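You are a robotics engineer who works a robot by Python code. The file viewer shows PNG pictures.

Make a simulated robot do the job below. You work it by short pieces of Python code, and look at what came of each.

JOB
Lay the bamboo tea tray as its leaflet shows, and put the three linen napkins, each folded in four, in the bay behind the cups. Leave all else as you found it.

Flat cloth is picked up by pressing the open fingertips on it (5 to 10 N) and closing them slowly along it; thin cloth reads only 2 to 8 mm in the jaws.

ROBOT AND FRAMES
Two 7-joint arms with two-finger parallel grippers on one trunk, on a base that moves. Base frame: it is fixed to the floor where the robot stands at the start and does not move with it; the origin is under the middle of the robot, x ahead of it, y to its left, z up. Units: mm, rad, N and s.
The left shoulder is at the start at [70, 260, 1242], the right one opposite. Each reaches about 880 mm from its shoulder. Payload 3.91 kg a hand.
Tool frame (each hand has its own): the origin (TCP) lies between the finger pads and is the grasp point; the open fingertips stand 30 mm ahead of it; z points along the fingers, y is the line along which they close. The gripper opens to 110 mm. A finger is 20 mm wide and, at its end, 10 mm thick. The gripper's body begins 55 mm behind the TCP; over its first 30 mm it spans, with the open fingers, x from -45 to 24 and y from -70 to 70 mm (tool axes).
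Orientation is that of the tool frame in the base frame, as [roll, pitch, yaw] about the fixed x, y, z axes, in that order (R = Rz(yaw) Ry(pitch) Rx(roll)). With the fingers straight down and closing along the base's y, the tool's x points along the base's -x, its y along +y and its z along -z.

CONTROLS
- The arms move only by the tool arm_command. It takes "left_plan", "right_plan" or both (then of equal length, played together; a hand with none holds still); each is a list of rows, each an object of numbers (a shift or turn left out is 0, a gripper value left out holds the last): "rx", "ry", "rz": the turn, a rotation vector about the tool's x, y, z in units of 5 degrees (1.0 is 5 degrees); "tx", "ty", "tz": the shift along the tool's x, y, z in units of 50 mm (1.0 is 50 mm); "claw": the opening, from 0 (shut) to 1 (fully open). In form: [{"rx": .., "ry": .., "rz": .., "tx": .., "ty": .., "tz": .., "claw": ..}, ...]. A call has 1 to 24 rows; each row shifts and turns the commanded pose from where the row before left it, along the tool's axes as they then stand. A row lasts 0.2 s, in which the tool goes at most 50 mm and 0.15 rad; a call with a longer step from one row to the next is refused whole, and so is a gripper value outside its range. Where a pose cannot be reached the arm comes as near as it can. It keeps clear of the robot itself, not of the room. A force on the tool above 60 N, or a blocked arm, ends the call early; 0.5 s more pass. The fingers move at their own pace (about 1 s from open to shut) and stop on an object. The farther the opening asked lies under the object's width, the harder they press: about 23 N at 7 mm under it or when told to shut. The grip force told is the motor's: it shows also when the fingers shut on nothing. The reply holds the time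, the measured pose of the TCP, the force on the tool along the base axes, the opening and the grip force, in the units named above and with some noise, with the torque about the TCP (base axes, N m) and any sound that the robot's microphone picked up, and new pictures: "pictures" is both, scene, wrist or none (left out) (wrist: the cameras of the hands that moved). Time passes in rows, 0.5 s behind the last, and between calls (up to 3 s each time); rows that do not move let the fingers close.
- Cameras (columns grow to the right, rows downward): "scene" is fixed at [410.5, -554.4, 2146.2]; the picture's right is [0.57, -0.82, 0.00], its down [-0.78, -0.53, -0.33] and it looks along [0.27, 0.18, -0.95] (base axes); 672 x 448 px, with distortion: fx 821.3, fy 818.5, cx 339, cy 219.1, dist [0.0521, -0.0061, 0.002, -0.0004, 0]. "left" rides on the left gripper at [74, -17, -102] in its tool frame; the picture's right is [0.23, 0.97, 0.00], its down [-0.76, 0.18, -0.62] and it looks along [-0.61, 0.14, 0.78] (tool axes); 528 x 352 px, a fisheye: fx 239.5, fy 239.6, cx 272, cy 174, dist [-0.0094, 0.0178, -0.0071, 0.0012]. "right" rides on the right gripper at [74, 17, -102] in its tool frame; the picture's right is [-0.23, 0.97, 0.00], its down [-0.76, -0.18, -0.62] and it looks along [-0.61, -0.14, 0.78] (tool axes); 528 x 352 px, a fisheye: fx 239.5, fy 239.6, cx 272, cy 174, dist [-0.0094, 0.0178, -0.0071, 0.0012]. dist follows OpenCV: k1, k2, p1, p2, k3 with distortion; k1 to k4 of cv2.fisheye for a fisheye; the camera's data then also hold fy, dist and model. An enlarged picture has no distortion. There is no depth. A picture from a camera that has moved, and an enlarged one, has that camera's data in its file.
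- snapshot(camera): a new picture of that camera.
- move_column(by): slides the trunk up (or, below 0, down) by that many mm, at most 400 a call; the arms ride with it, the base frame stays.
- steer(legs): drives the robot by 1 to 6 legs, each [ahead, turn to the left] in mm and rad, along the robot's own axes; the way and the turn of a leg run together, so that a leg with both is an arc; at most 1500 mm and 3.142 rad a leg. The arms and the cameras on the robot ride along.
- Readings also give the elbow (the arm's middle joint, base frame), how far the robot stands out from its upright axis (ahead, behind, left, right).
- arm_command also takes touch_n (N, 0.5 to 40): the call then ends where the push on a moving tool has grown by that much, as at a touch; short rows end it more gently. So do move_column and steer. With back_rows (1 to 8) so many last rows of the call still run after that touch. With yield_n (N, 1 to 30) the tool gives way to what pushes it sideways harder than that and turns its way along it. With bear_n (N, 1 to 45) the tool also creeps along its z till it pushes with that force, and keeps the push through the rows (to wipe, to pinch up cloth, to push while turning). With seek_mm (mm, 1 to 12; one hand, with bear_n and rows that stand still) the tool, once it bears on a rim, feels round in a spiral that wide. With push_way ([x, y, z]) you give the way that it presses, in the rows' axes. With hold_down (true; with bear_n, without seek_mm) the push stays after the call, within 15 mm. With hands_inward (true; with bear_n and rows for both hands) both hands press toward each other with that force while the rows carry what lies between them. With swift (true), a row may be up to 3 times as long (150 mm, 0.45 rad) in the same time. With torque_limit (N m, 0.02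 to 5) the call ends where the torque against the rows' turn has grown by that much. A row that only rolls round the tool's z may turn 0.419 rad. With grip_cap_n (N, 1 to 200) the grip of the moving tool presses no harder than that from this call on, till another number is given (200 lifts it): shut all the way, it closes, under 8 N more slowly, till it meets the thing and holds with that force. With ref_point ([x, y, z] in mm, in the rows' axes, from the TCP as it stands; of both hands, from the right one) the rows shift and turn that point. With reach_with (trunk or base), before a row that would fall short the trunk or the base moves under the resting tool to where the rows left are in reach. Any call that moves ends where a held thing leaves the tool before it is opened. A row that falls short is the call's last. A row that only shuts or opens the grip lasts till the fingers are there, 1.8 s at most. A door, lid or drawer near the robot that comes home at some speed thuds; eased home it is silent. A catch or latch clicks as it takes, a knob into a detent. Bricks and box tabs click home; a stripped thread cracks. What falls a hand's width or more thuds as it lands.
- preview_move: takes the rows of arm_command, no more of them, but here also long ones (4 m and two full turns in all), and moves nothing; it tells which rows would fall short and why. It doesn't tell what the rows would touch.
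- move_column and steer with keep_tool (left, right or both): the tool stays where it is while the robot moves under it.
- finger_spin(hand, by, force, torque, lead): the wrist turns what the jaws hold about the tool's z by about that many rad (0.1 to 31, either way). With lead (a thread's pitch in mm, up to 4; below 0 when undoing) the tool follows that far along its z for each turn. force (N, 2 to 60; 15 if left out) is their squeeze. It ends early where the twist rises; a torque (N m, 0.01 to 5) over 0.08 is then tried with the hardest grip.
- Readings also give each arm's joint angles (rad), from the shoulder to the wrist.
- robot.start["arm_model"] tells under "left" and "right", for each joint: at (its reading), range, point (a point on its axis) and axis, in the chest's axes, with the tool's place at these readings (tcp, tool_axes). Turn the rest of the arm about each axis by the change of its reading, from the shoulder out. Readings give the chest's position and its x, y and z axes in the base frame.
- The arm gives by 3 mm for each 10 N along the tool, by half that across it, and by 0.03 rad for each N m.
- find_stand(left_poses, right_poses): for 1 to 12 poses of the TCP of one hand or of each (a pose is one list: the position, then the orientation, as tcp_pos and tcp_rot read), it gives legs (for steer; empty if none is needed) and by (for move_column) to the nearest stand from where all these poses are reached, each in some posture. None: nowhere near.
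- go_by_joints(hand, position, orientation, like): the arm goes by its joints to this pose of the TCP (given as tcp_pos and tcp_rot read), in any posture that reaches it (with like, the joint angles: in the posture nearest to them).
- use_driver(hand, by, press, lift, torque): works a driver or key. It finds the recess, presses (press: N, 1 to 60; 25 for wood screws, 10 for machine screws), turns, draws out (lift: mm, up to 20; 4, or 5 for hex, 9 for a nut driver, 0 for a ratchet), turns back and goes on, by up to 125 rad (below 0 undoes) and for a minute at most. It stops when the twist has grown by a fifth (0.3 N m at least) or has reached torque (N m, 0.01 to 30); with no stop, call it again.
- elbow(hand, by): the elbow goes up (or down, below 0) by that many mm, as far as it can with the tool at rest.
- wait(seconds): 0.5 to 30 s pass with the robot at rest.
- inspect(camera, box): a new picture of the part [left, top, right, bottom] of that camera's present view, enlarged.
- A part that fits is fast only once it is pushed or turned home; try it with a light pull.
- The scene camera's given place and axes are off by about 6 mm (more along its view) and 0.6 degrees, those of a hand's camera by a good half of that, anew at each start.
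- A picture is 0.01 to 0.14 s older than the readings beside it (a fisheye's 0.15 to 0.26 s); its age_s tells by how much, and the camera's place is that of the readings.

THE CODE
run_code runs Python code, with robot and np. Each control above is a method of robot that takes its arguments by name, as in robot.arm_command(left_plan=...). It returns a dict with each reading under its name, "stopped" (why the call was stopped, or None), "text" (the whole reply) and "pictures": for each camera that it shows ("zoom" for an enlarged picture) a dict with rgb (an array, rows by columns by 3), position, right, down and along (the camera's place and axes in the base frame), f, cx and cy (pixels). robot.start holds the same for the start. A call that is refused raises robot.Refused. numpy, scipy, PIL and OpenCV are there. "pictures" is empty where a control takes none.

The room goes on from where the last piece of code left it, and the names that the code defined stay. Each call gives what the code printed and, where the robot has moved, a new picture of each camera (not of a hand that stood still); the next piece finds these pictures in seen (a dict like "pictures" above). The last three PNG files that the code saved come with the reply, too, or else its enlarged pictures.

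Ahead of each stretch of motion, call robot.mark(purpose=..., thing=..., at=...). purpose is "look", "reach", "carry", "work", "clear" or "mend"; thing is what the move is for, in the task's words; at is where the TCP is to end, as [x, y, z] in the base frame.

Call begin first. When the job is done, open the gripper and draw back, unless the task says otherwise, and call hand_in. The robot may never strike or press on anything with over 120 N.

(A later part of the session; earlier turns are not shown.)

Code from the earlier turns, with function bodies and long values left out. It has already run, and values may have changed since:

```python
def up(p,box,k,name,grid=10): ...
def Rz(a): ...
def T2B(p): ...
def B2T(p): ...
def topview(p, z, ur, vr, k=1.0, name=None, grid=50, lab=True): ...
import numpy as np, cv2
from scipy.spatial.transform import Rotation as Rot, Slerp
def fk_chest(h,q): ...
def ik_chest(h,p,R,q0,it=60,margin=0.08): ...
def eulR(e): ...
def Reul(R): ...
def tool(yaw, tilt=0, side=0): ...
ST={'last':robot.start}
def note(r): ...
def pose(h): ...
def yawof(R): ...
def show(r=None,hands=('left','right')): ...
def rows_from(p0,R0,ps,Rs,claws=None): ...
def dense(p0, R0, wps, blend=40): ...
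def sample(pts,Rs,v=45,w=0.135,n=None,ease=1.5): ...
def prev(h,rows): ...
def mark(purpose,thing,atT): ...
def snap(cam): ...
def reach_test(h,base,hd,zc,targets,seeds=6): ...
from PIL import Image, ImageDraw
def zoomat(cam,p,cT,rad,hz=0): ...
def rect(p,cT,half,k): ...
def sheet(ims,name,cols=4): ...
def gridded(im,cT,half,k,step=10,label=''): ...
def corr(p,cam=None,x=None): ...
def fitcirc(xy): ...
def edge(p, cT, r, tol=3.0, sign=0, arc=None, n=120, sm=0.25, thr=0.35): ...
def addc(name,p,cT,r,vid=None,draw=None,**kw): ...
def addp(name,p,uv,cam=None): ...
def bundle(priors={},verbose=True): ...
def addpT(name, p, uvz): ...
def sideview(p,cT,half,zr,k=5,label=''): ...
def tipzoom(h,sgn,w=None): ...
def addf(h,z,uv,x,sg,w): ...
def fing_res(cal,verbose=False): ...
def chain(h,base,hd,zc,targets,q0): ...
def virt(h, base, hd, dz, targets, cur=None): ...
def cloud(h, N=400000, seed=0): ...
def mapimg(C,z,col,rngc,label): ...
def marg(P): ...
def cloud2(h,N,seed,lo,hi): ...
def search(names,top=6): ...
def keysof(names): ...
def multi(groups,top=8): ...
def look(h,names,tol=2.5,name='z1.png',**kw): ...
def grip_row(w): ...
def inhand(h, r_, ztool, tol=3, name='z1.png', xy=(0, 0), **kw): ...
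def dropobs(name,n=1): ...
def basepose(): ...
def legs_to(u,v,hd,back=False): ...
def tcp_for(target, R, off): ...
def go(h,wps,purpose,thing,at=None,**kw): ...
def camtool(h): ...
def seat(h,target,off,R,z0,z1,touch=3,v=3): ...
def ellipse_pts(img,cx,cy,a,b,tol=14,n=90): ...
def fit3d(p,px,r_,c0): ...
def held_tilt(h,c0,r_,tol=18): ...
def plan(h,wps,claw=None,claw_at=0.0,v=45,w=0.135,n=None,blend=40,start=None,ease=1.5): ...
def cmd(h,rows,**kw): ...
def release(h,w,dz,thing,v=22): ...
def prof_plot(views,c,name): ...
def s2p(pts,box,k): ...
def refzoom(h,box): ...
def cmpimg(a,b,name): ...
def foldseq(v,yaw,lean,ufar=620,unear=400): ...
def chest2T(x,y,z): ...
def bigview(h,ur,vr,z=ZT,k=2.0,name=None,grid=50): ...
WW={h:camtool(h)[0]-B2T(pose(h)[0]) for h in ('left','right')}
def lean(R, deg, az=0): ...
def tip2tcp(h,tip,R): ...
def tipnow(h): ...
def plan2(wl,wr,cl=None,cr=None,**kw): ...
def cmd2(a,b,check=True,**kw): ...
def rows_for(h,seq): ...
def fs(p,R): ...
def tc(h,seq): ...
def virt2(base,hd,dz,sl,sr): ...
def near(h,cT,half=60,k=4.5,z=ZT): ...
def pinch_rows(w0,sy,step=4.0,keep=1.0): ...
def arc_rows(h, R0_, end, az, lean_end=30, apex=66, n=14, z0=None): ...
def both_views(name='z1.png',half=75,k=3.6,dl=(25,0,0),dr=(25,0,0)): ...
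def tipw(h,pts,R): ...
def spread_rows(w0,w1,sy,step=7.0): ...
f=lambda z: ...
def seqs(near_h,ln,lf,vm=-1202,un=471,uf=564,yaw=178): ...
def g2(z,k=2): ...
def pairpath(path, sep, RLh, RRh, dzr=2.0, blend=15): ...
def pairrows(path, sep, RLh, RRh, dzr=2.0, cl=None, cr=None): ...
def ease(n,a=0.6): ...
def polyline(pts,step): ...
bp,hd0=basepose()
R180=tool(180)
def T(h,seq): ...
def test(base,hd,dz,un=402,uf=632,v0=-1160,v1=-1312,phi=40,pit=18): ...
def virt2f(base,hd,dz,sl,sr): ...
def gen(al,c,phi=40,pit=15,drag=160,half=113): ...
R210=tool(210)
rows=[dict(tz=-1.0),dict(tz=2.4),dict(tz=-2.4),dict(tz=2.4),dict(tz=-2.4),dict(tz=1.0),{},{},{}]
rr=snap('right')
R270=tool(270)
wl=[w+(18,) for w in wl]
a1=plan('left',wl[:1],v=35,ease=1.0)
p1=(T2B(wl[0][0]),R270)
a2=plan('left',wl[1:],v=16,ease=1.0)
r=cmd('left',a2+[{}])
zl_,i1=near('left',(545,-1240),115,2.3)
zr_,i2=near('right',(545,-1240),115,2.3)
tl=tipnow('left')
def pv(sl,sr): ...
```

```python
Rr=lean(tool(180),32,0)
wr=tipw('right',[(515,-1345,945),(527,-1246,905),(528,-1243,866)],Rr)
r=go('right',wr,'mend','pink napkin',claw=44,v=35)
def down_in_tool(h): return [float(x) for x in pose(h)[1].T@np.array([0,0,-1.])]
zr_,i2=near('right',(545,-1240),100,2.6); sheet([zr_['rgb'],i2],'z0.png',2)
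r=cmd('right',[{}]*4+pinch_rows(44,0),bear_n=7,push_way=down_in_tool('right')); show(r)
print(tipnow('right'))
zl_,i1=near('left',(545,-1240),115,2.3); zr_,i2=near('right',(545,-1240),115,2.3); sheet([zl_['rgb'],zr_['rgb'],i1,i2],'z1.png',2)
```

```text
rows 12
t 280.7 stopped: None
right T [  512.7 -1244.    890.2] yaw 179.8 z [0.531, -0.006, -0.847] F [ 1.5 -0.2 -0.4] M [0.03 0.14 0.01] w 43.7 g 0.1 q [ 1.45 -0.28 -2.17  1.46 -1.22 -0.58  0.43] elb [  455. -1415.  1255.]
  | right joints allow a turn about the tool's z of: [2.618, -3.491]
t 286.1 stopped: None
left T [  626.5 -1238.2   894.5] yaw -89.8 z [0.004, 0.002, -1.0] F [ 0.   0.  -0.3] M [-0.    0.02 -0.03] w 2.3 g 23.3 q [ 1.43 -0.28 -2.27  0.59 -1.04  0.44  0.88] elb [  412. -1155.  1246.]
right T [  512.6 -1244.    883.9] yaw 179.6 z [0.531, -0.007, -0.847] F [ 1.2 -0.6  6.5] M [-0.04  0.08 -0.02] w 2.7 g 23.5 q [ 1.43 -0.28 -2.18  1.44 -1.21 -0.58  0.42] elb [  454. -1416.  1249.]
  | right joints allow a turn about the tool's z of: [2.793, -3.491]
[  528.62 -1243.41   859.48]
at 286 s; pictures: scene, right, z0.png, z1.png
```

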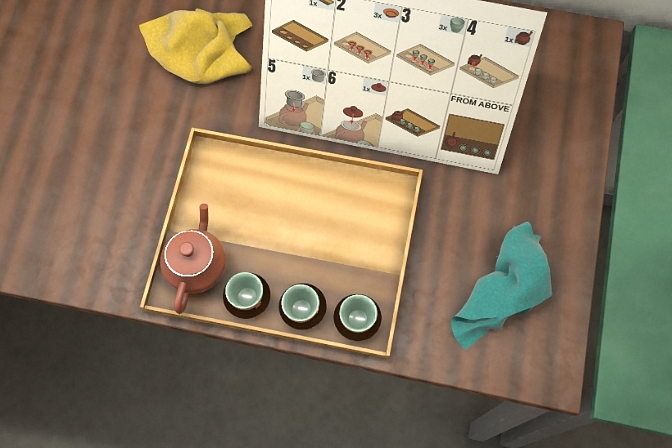

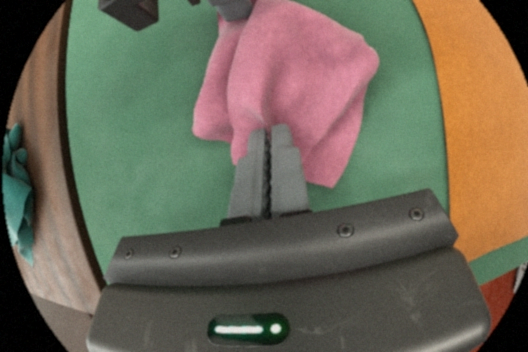

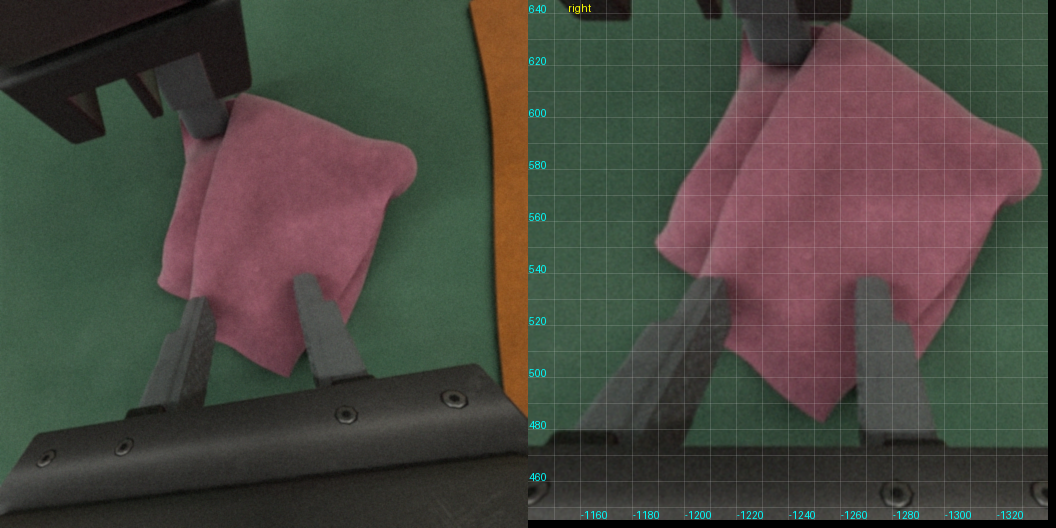

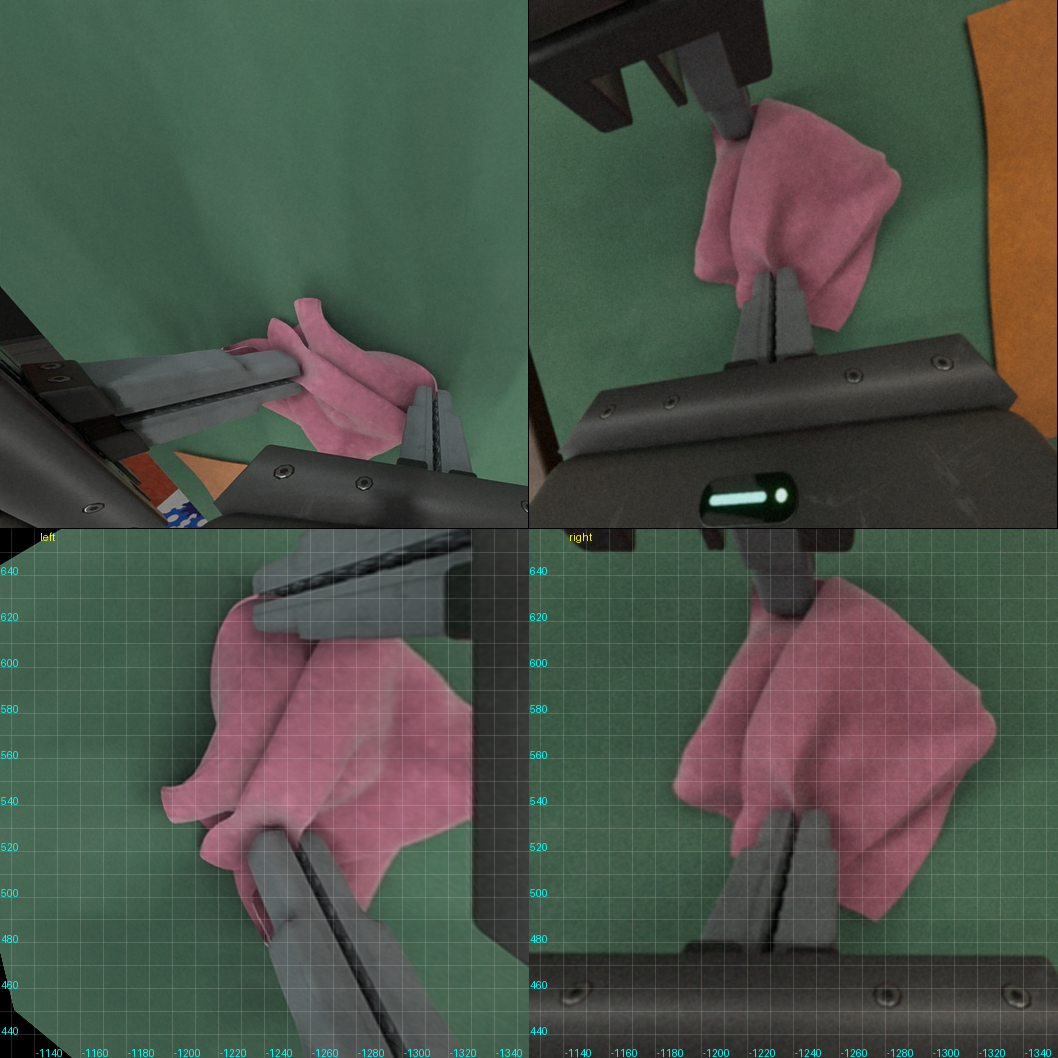

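```python
wr=tipw('right',[(515,-1262,905),(495,-1305,935)],Rr)
r=go('right',wr,'mend','pink napkin',v=10,touch_n=14,tail=[{}])
print(tipnow('right'),np.linalg.norm(tipnow('right')-tipnow('left')))
zl_,i1=near('left',(545,-1260),125,2.1); zr_,i2=near('right',(545,-1260),125,2.1); sheet([zl_['rgb'],zr_['rgb'],i1,i2],'z1.png',2)
```

```text
rows 14
t 290.8 stopped: None
right T [  479.7 -1305.2   956.1] yaw -180.0 z [0.536, 0.003, -0.844] F [ 4.6  1.4 -2. ] M [ 0.03  0.04 -0.03] w 2.6 g 22.8 q [ 1.67 -0.24 -2.21  1.92 -1.31 -0.54  0.8 ] elb [  468. -1429.  1332.]
  | right joints allow a turn about the tool's z of: [2.094, -3.84]
[  495.88 -1304.27   931.78] 161.2355799781825
at 291 s; pictures: scene, right, z1.png
```

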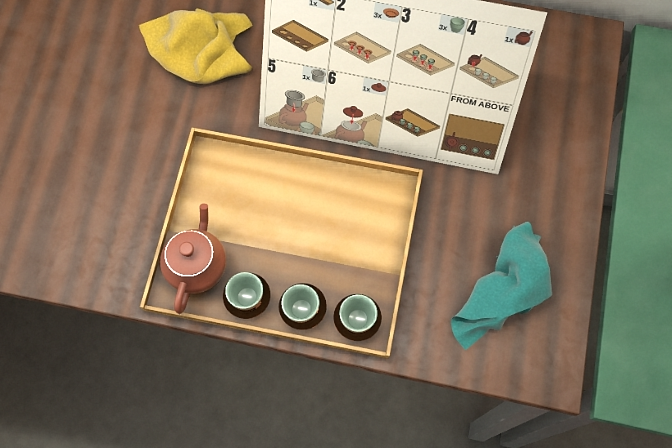

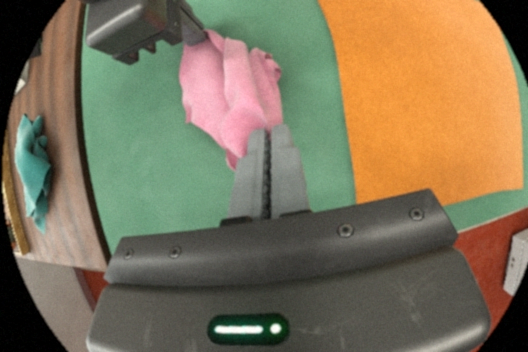

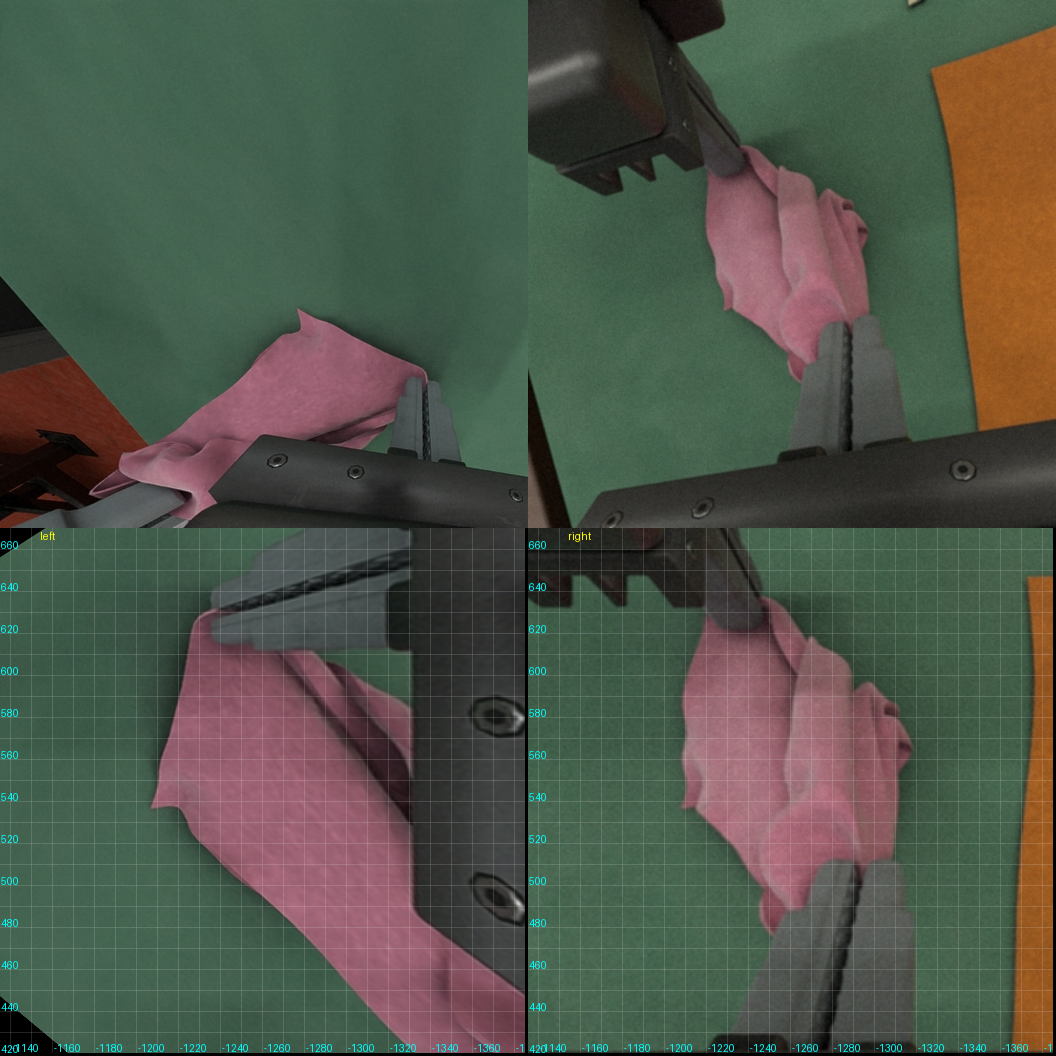

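```python
R240=tool(240); Rr2=lean(tool(215),25,50)
wl=tipw('left',[(590,-1215,990,tool(255)),(500,-1185,1135,R240)],R240)
wr=tipw('right',[(478,-1310,990,lean(tool(197),28,25)),(425,-1300,1075,Rr2)],Rr2)
a,b=plan2(wl,wr,v=24)
print(len(a),robot.preview_move(left_plan=a,right_plan=b)['text'])
# distance between the tips along the way
def sim(h,rows):
    p,R=pose(h); out=[]
    for x in rows:
        p=p+R@np.array([x.get('tx',0),x.get('ty',0),x.get('tz',0)])*50; R=R@Rot.from_rotvec(np.radians(5)*np.array([x.get('rx',0),x.get('ry',0),x.get('rz',0)])).as_matrix(); out.append(B2T(p+30*R[:,2])+WW[h])
    return np.array(out)
print(np.linalg.norm(sim('left',a)-sim('right',b),axis=1).round())
```

```text
15 every row is in reach
[159. 155. 152. 150. 149. 149. 148. 146. 145. 144. 145. 146. 148. 149. 150.]
at 291 s; pictures: scene
```

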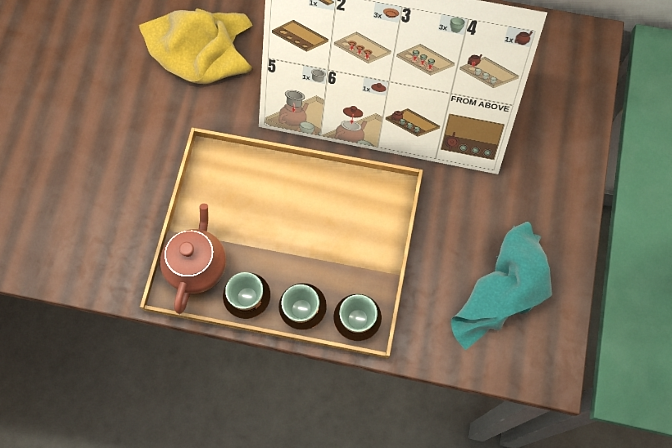

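```python
mark('mend','pink napkin',wl[-1][0])
r=cmd2(a+[{},{}],b+[{},{}])
l=snap('left'); rr=snap('right')
Image.fromarray(np.hstack([f(l),f(rr)])).save('b.png')
```

```text
t 294.5 stopped: None
left T [  498.8 -1185.3  1164.5] yaw -120.0 z [-0.003, 0.002, -1.0] F [-1.4 -2.5 -1.6] M [-0.08  0.08  0.04] w 2.3 g 22.8 q [ 2.07  0.2  -1.93  1.77 -1.22  0.43  0.88] elb [ 370. -987. 1485.]
right T [  415.7 -1311.   1102.1] yaw -143.8 z [0.273, 0.324, -0.906] F [2.3 2.1 1.4] M [ 0.09  0.06 -0.03] w 2.6 g 22.8 q [ 1.96  0.11 -1.89  2.35 -1.08 -0.34  0.18] elb [  481. -1554.  1452.]
  | left joints allow a turn about the tool's z of: [4.014, -2.094]
  | right joints allow a turn about the tool's z of: [2.793, -3.142]
at 295 s; pictures: scene, right, left, b.png
```

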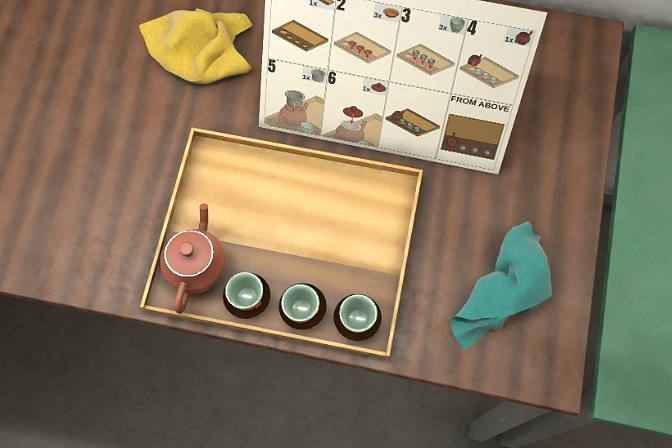

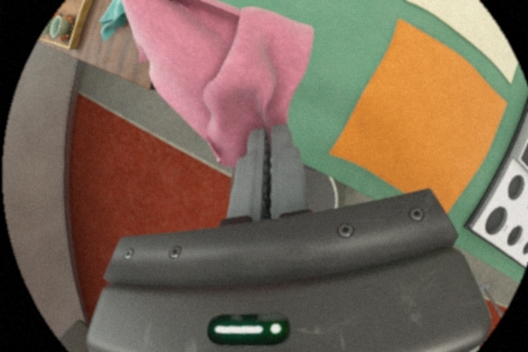

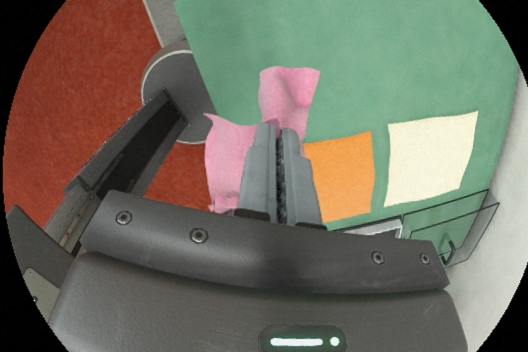

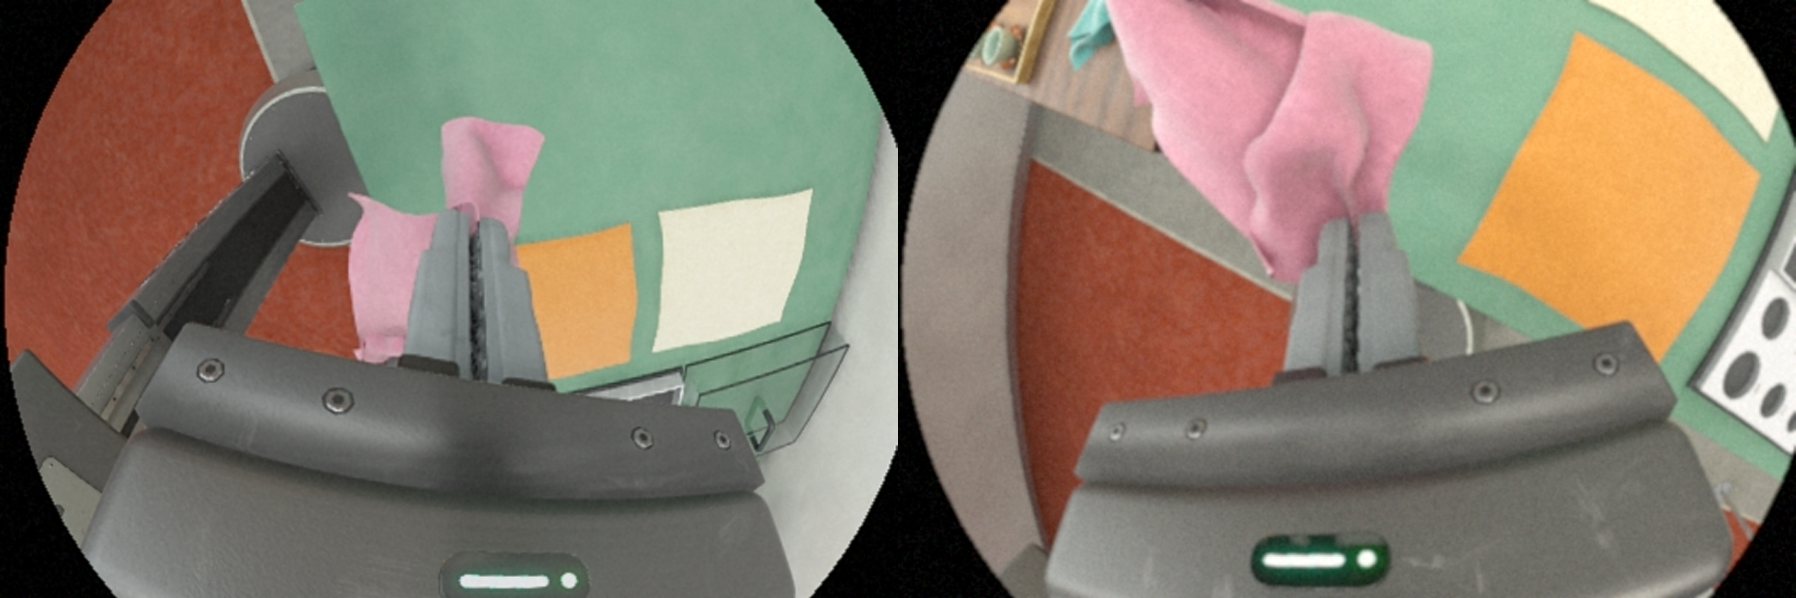

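```python
zl_=dict(robot.inspect(camera='left',box=[185,55,345,220])['pictures']['zoom'],cam='left'); zr_=dict(robot.inspect(camera='right',box=[120,0,320,180])['pictures']['zoom'],cam='right')
Image.fromarray(g2(zl_,1.8)).save('a.png'); Image.fromarray(g2(zr_,1.8)).save('b.png')
```

```text
at 296 s; pictures: a.png, b.png
```

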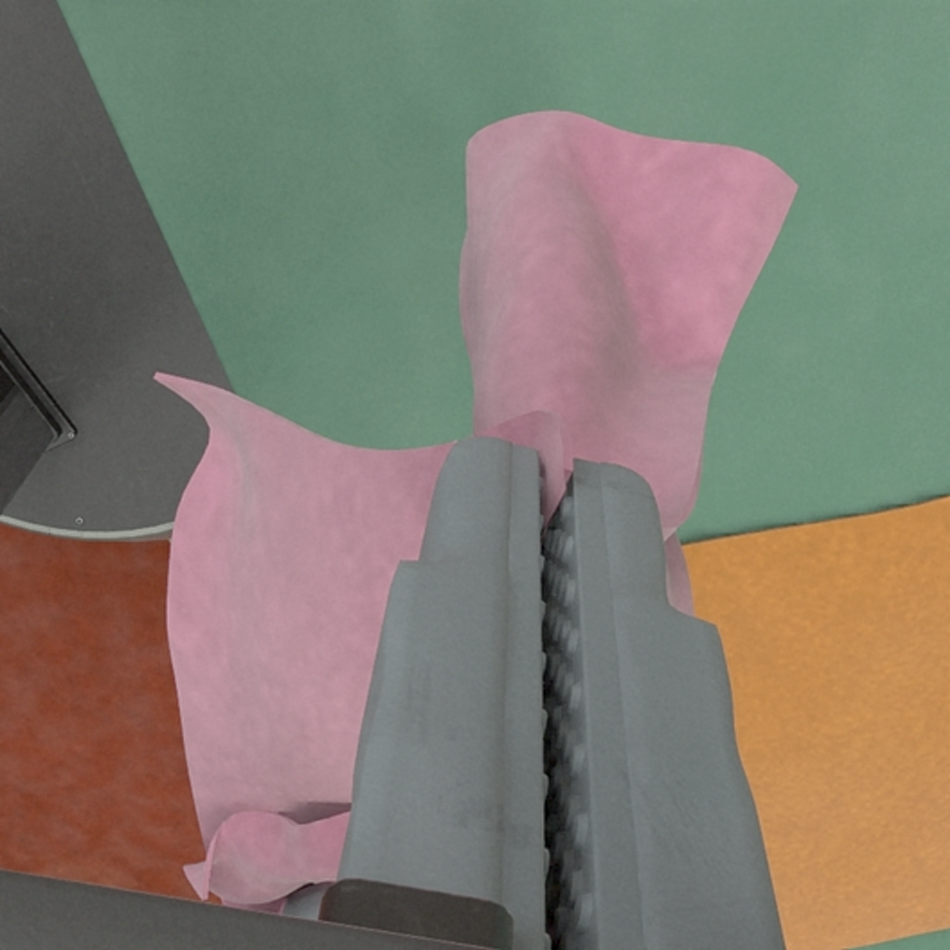

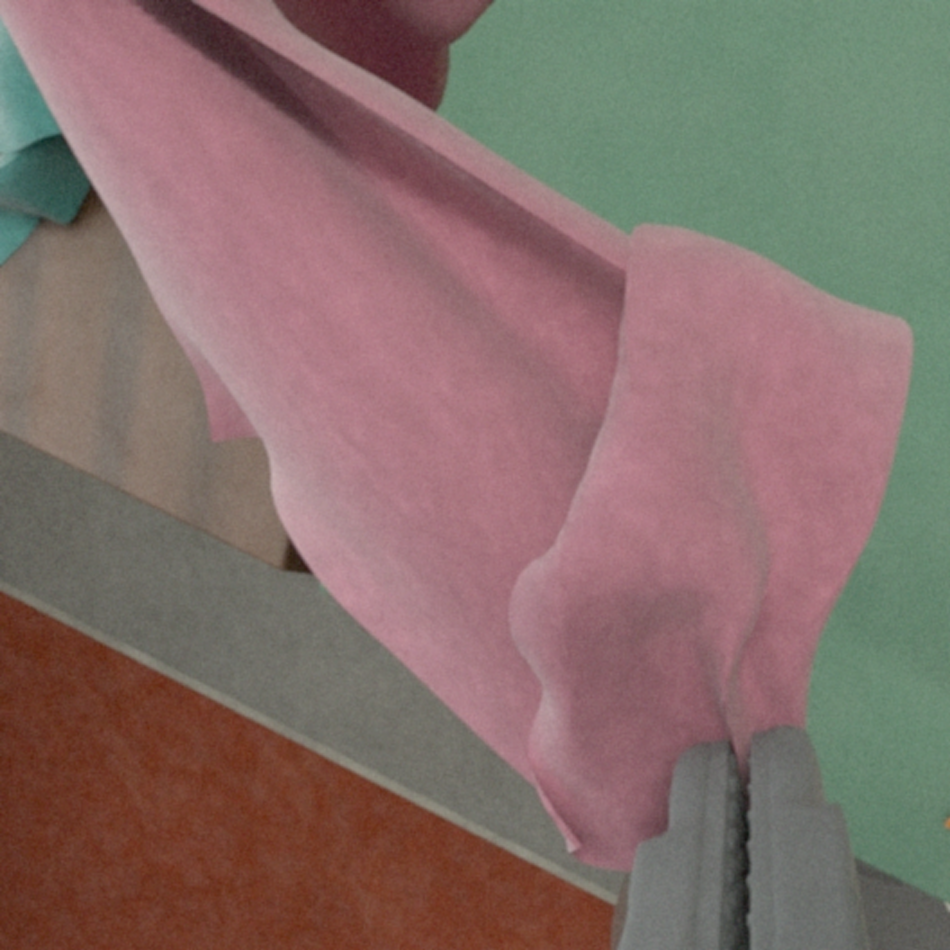

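```python
o=np.array([40,61,0.])
cs=[(570,-1262,1075),(545,-1247,1035),(455,-1190,935),(500,-1218,872)]
wl=[(tip2tcp('left',np.array(c)+o,R240),R240,20) for c in cs]
wr=[(tip2tcp('right',np.array(c)-o+[0,0,3],Rr2),Rr2,20) for c in cs]
a,b=plan2(wl,wr,v=20,n=23)
print(len(a),robot.preview_move(left_plan=a,right_plan=b)['text'])
print(np.linalg.norm(sim('left',a)-sim('right',b),axis=1).round())
print(sim('left',a).round()[::3],sim('right',b).round()[::3])
```

```text
23 every row is in reach
[148. 146. 144. 143. 142. 142. 143. 147. 147. 147. 146. 146. 146. 146. 146. 146. 146. 146. 146. 146. 146. 146. 146.]
[[  508. -1187.  1130.]
 [  554. -1193.  1105.]
 [  600. -1199.  1078.]
 [  582. -1184.  1033.]
 [  549. -1163.   995.]
 [  516. -1142.   958.]
 [  509. -1138.   914.]
 [  536. -1154.   877.]] [[  433. -1302.  1076.]
 [  481. -1313.  1077.]
 [  522. -1319.  1066.]
 [  495. -1302.  1027.]
 [  464. -1282.   992.]
 [  432. -1262.   957.]
 [  432. -1261.   915.]
 [  457. -1277.   880.]]
at 296 s; pictures: scene
```

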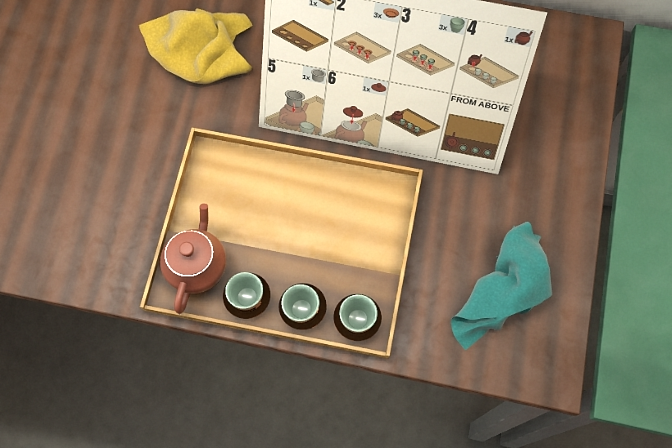

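```python
mark('mend','pink napkin',wl[-1][0])
r=cmd2(a+[{}],b+[{}])
zl_,i1=near('left',(520,-1215),150,1.75); zr_,i2=near('right',(520,-1215),150,1.75); sheet([zl_['rgb'],zr_['rgb'],i1,i2],'z1.png',2)
```

```text
t 300.9 stopped: None
left T [  539.2 -1155.9   902.6] yaw -119.9 z [-0.003, 0.002, -1.0] F [-1.1 -1.7 -0.1] M [-0.04  0.06  0.05] w 2.3 g 23.2 q [ 1.58  0.12 -2.19  1.41 -0.96  0.1   0.63] elb [  416. -1004.  1299.]
right T [  451.2 -1289.1   900.3] yaw -143.7 z [0.272, 0.322, -0.907] F [1.7 1.7 1.3] M [ 0.01  0.09 -0.03] w 2.6 g 23.2 q [ 1.48  0.09 -2.13  1.92 -0.8  -0.65 -0.35] elb [  502. -1548.  1264.]
  | left joints allow a turn about the tool's z of: [3.84, -2.618]
  | right joints allow a turn about the tool's z of: [3.665, -2.793]
at 301 s; pictures: scene, right, left, z1.png
```

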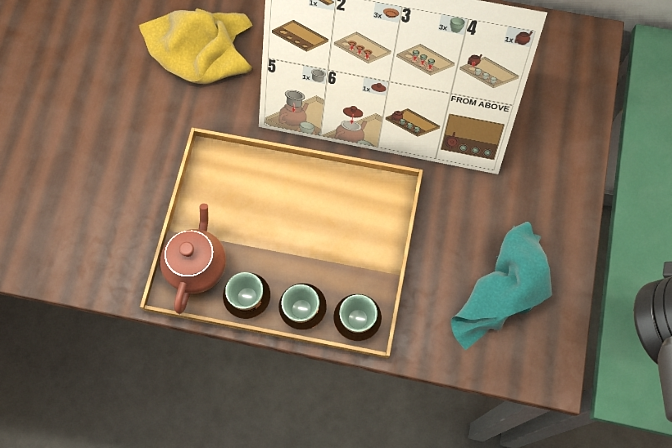

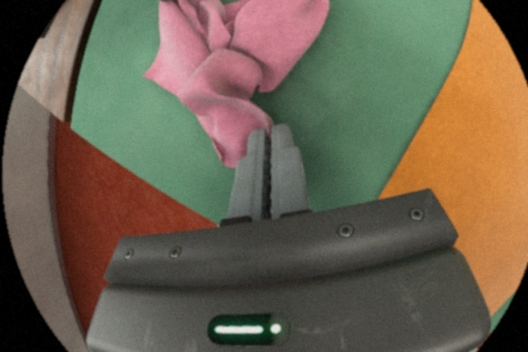

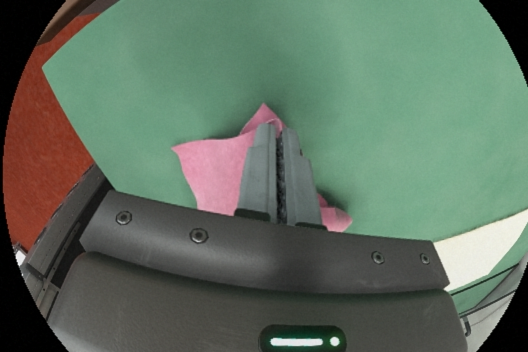

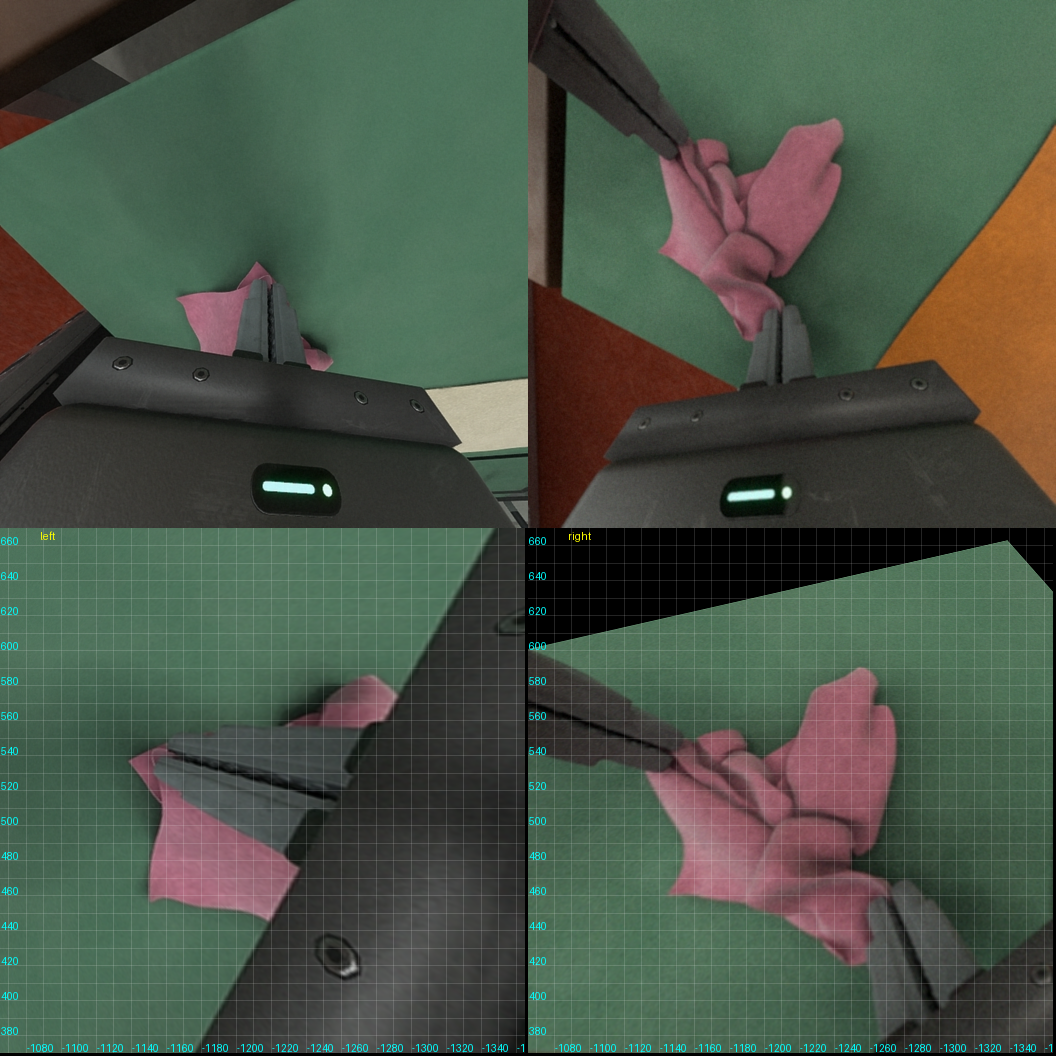

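```python
tl=tipnow('left'); tr=tipnow('right')
wl=[(tip2tcp('left',tl+[0,5,45],R240),R240,18),(tip2tcp('left',(560,-1000,950),tool(255)),tool(255))]
wr=[(tip2tcp('right',tr+[-8,-10,50],Rr2),Rr2,18),(tip2tcp('right',(468,-1235,935),tool(190)),tool(190)),(tip2tcp('right',(472,-1178,895),R180),R180)]
a,b=plan2(wl,wr,v=30)
a=[grip_row(30),{}]+a+[{}]; b=[grip_row(30),{}]+b+[{}]
print(len(a),robot.preview_move(left_plan=a,right_plan=b)['text'])
mark('mend','pink napkin',wr[-1][0])
r=cmd2(a,b)
zl_,i1=near('left',(510,-1180),90,2.9); zr_,i2=near('right',(510,-1180),90,2.9); sheet([zl_['rgb'],zr_['rgb'],i1,i2],'z1.png',2)
```

```text
13 every row is in reach
t 304.4 stopped: None
left T [ 559.1 -999.9  980.6] yaw -105.1 z [0.001, 0.002, -1.0] F [ 0.2  0.  -0.4] M [-0.02  0.02  0.  ] w 30.3 g 0.0 q [ 1.72  0.44 -2.16  1.42 -1.07  0.2   0.58] elb [ 372. -895. 1350.]
right T [  471.7 -1179.6   924.5] yaw -179.7 z [0.0, -0.002, -1.0] F [0.2 0.2 0. ] M [-0.03  0.03 -0.01] w 29.6 g 0.0 q [ 1.51 -0.33 -2.01  1.16 -1.17  0.11  0.11] elb [  447. -1396.  1280.]
  | left joints allow a turn about the tool's z of: [3.665, -2.618]
  | right joints allow a turn about the tool's z of: [2.967, -3.316]
at 304 s; pictures: scene, right, left, z1.png
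```

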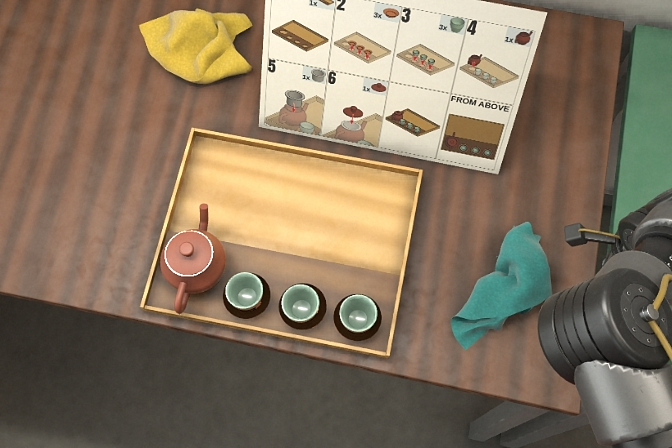

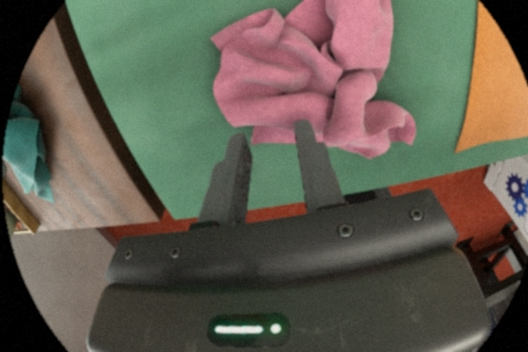

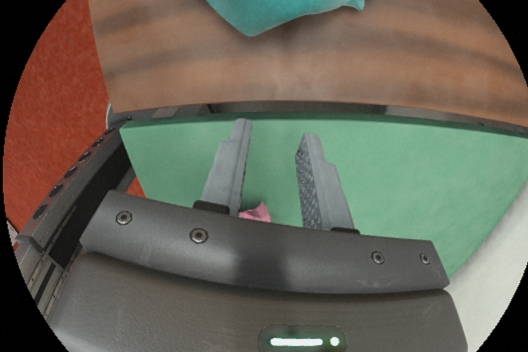

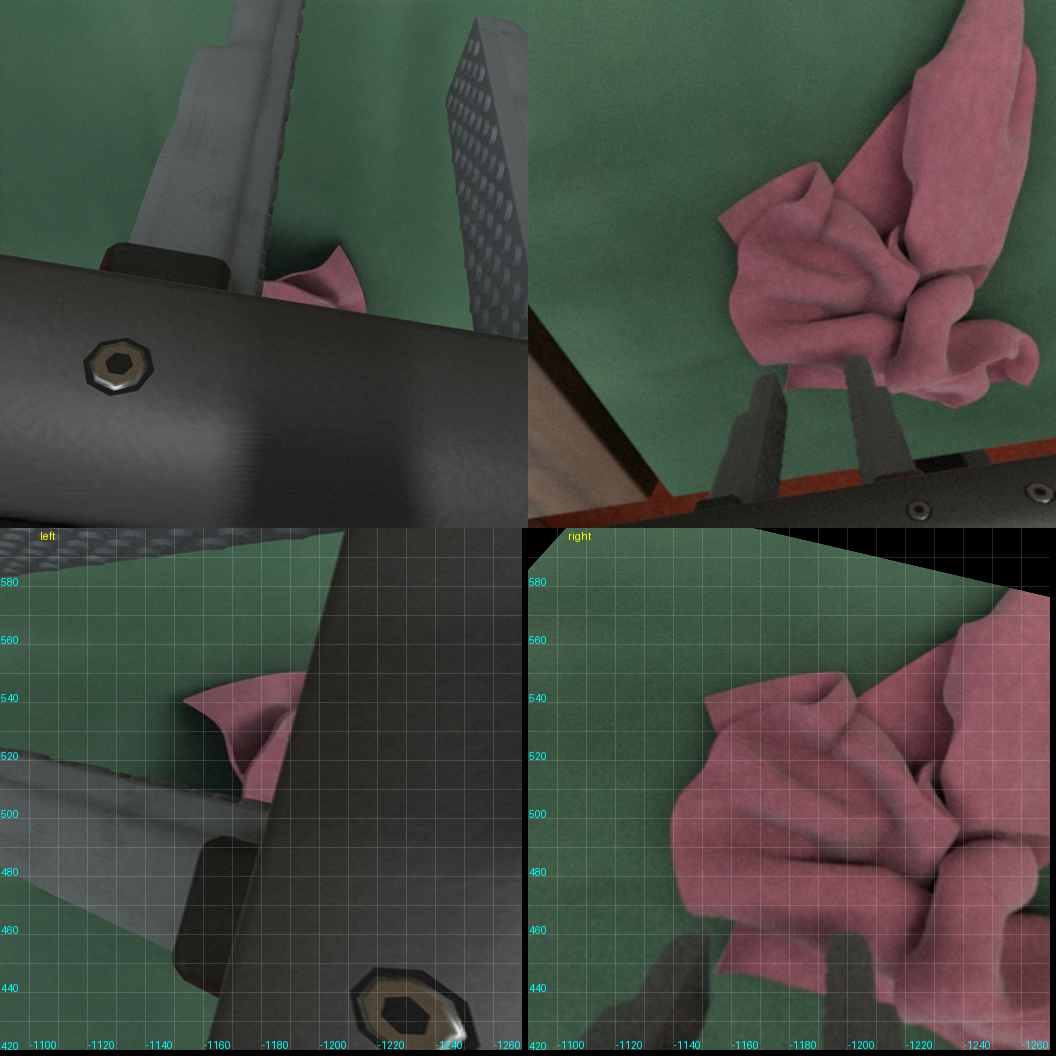

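```python
wr=tipw('right',[(456,-1181,872),(455,-1181,854.5)],R180)
r=go('right',wr,'mend','pink napkin',v=14,claw=31)
r=cmd('right',[{}]*3+pinch_rows(31,0),bear_n=7); show(r,['right'])
print(tipnow('right'))
zr_,i2=near('right',(490,-1180),70,3.7); sheet([zr_['rgb'],i2],'z1.png',2)
```

```text
rows 5
t 305.7 stopped: None
right T [  455.4 -1181.6   883.4] yaw 179.8 z [-0.0, -0.004, -1.0] F [ 0.6 -0.3  1.5] M [ 0.    0.09 -0.01] w 29.7 g 0.3 q [ 1.43 -0.35 -2.07  1.14 -1.11  0.06  0.13] elb [  440. -1392.  1253.]
  | right joints allow a turn about the tool's z of: [3.142, -3.316]
t 314.5 stopped: None
right T [  455.4 -1181.1   881.8] yaw -179.8 z [-0.0, 0.002, -1.0] F [ 0.2 -0.5  7.3] M [-0.06  0.02  0.01] w 6.3 g 5.3 q [ 1.42 -0.35 -2.07  1.13 -1.1   0.06  0.12] elb [  440. -1392.  1251.]
  | right joints allow a turn about the tool's z of: [3.142, -3.316]
[  455.46 -1180.24   852.8 ]
at 315 s; pictures: scene, right, z1.png
```

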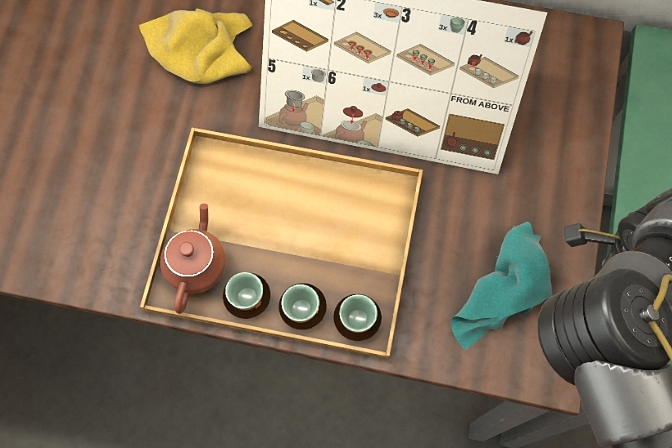

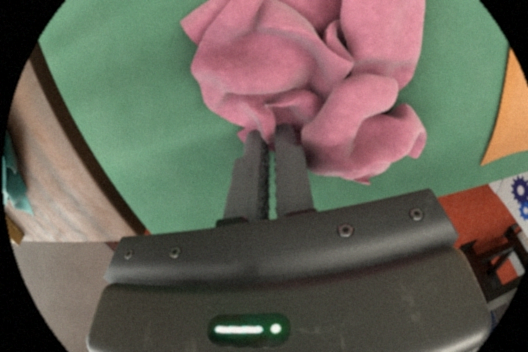

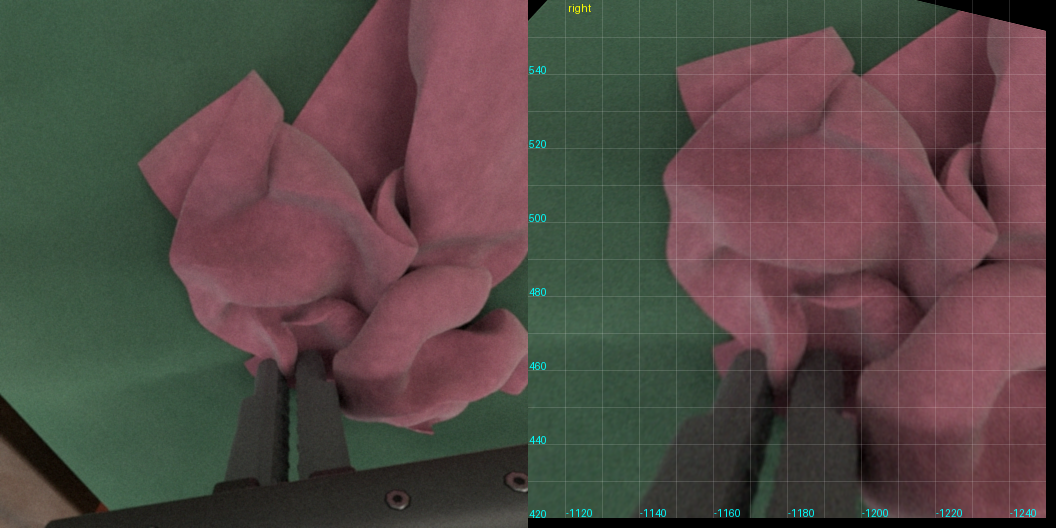

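```python
wr=[(tip2tcp('right',(452,-1184,885),R180),R180,12),(tip2tcp('right',(425,-1290,945),R210),R210)]
r=go('right',wr,'mend','pink napkin',v=16,claw=0,tail=[{}])
zr_,i2=near('right',(500,-1220),120,2.2); sheet([zr_['rgb'],i2],'z1.png',2)
```

```text
rows 13
t 317.5 stopped: None
right T [  424.5 -1290.9   971.7] yaw -149.9 z [0.002, 0.001, -1.0] F [ 0.4  0.5 -0.2] M [-0.04  0.07  0.  ] w 4.9 g 2.0 q [ 1.65 -0.05 -1.98  1.84 -1.15 -0.03 -0.07] elb [  493. -1494.  1334.]
  | right joints allow a turn about the tool's z of: [3.142, -3.142]
at 318 s; pictures: scene, right, z1.png
```

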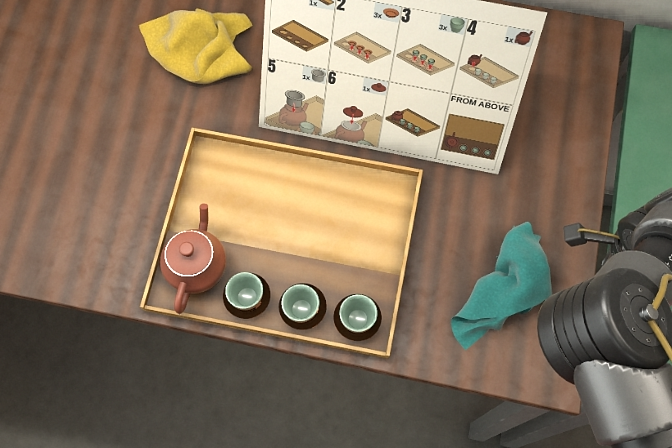

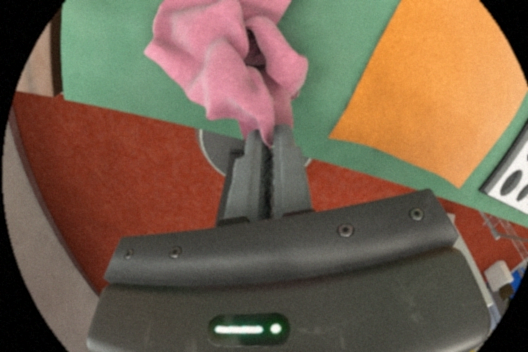

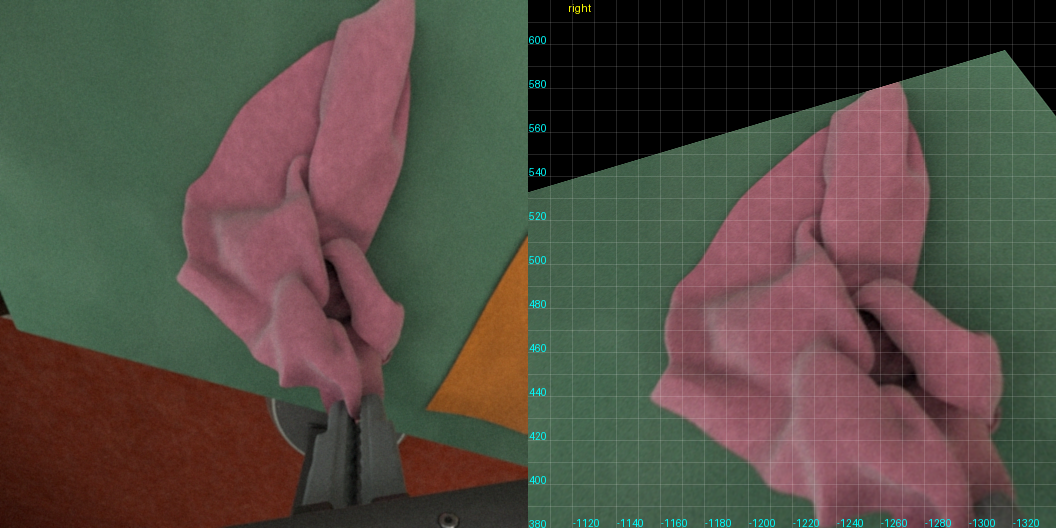

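```python
wl=[(tip2tcp('left',(520,-1125,955),tool(255)),tool(255))]
a=plan('left',wl,v=30)+[{}]; b=[dict(claw=0.0)]+[{}]*(len(a)-1); ST.pop(('plannedR','right'),None)
mark('mend','pink napkin',wl[-1][0])
r=cmd2(a,b)
zl_,i1=near('left',(490,-1220),120,2.2); zr_,i2=near('right',(490,-1220),120,2.2); sheet([zl_['rgb'],zr_['rgb'],i1,i2],'z1.png',2)
```

```text
t 319.2 stopped: None
left T [  519.  -1125.    985.2] yaw -105.1 z [0.003, 0.003, -1.0] F [ 0.1  0.1 -0.2] M [-0.02  0.01  0.  ] w 30.3 g 0.0 q [ 1.71  0.28 -2.06  1.65 -1.12  0.09  0.93] elb [ 398. -949. 1351.]
right T [  424.7 -1291.    971.7] yaw -150.0 z [0.002, 0.001, -1.0] F [ 0.4  0.1 -0.2] M [ 0.01  0.04 -0.01] w 4.9 g 2.6 q [ 1.66 -0.05 -1.98  1.84 -1.14 -0.02 -0.07] elb [  493. -1492.  1336.]
  | left joints allow a turn about the tool's z of: [4.014, -2.094]
  | right joints allow a turn about the tool's z of: [3.142, -3.142]
at 319 s; pictures: scene, left, z1.png
```

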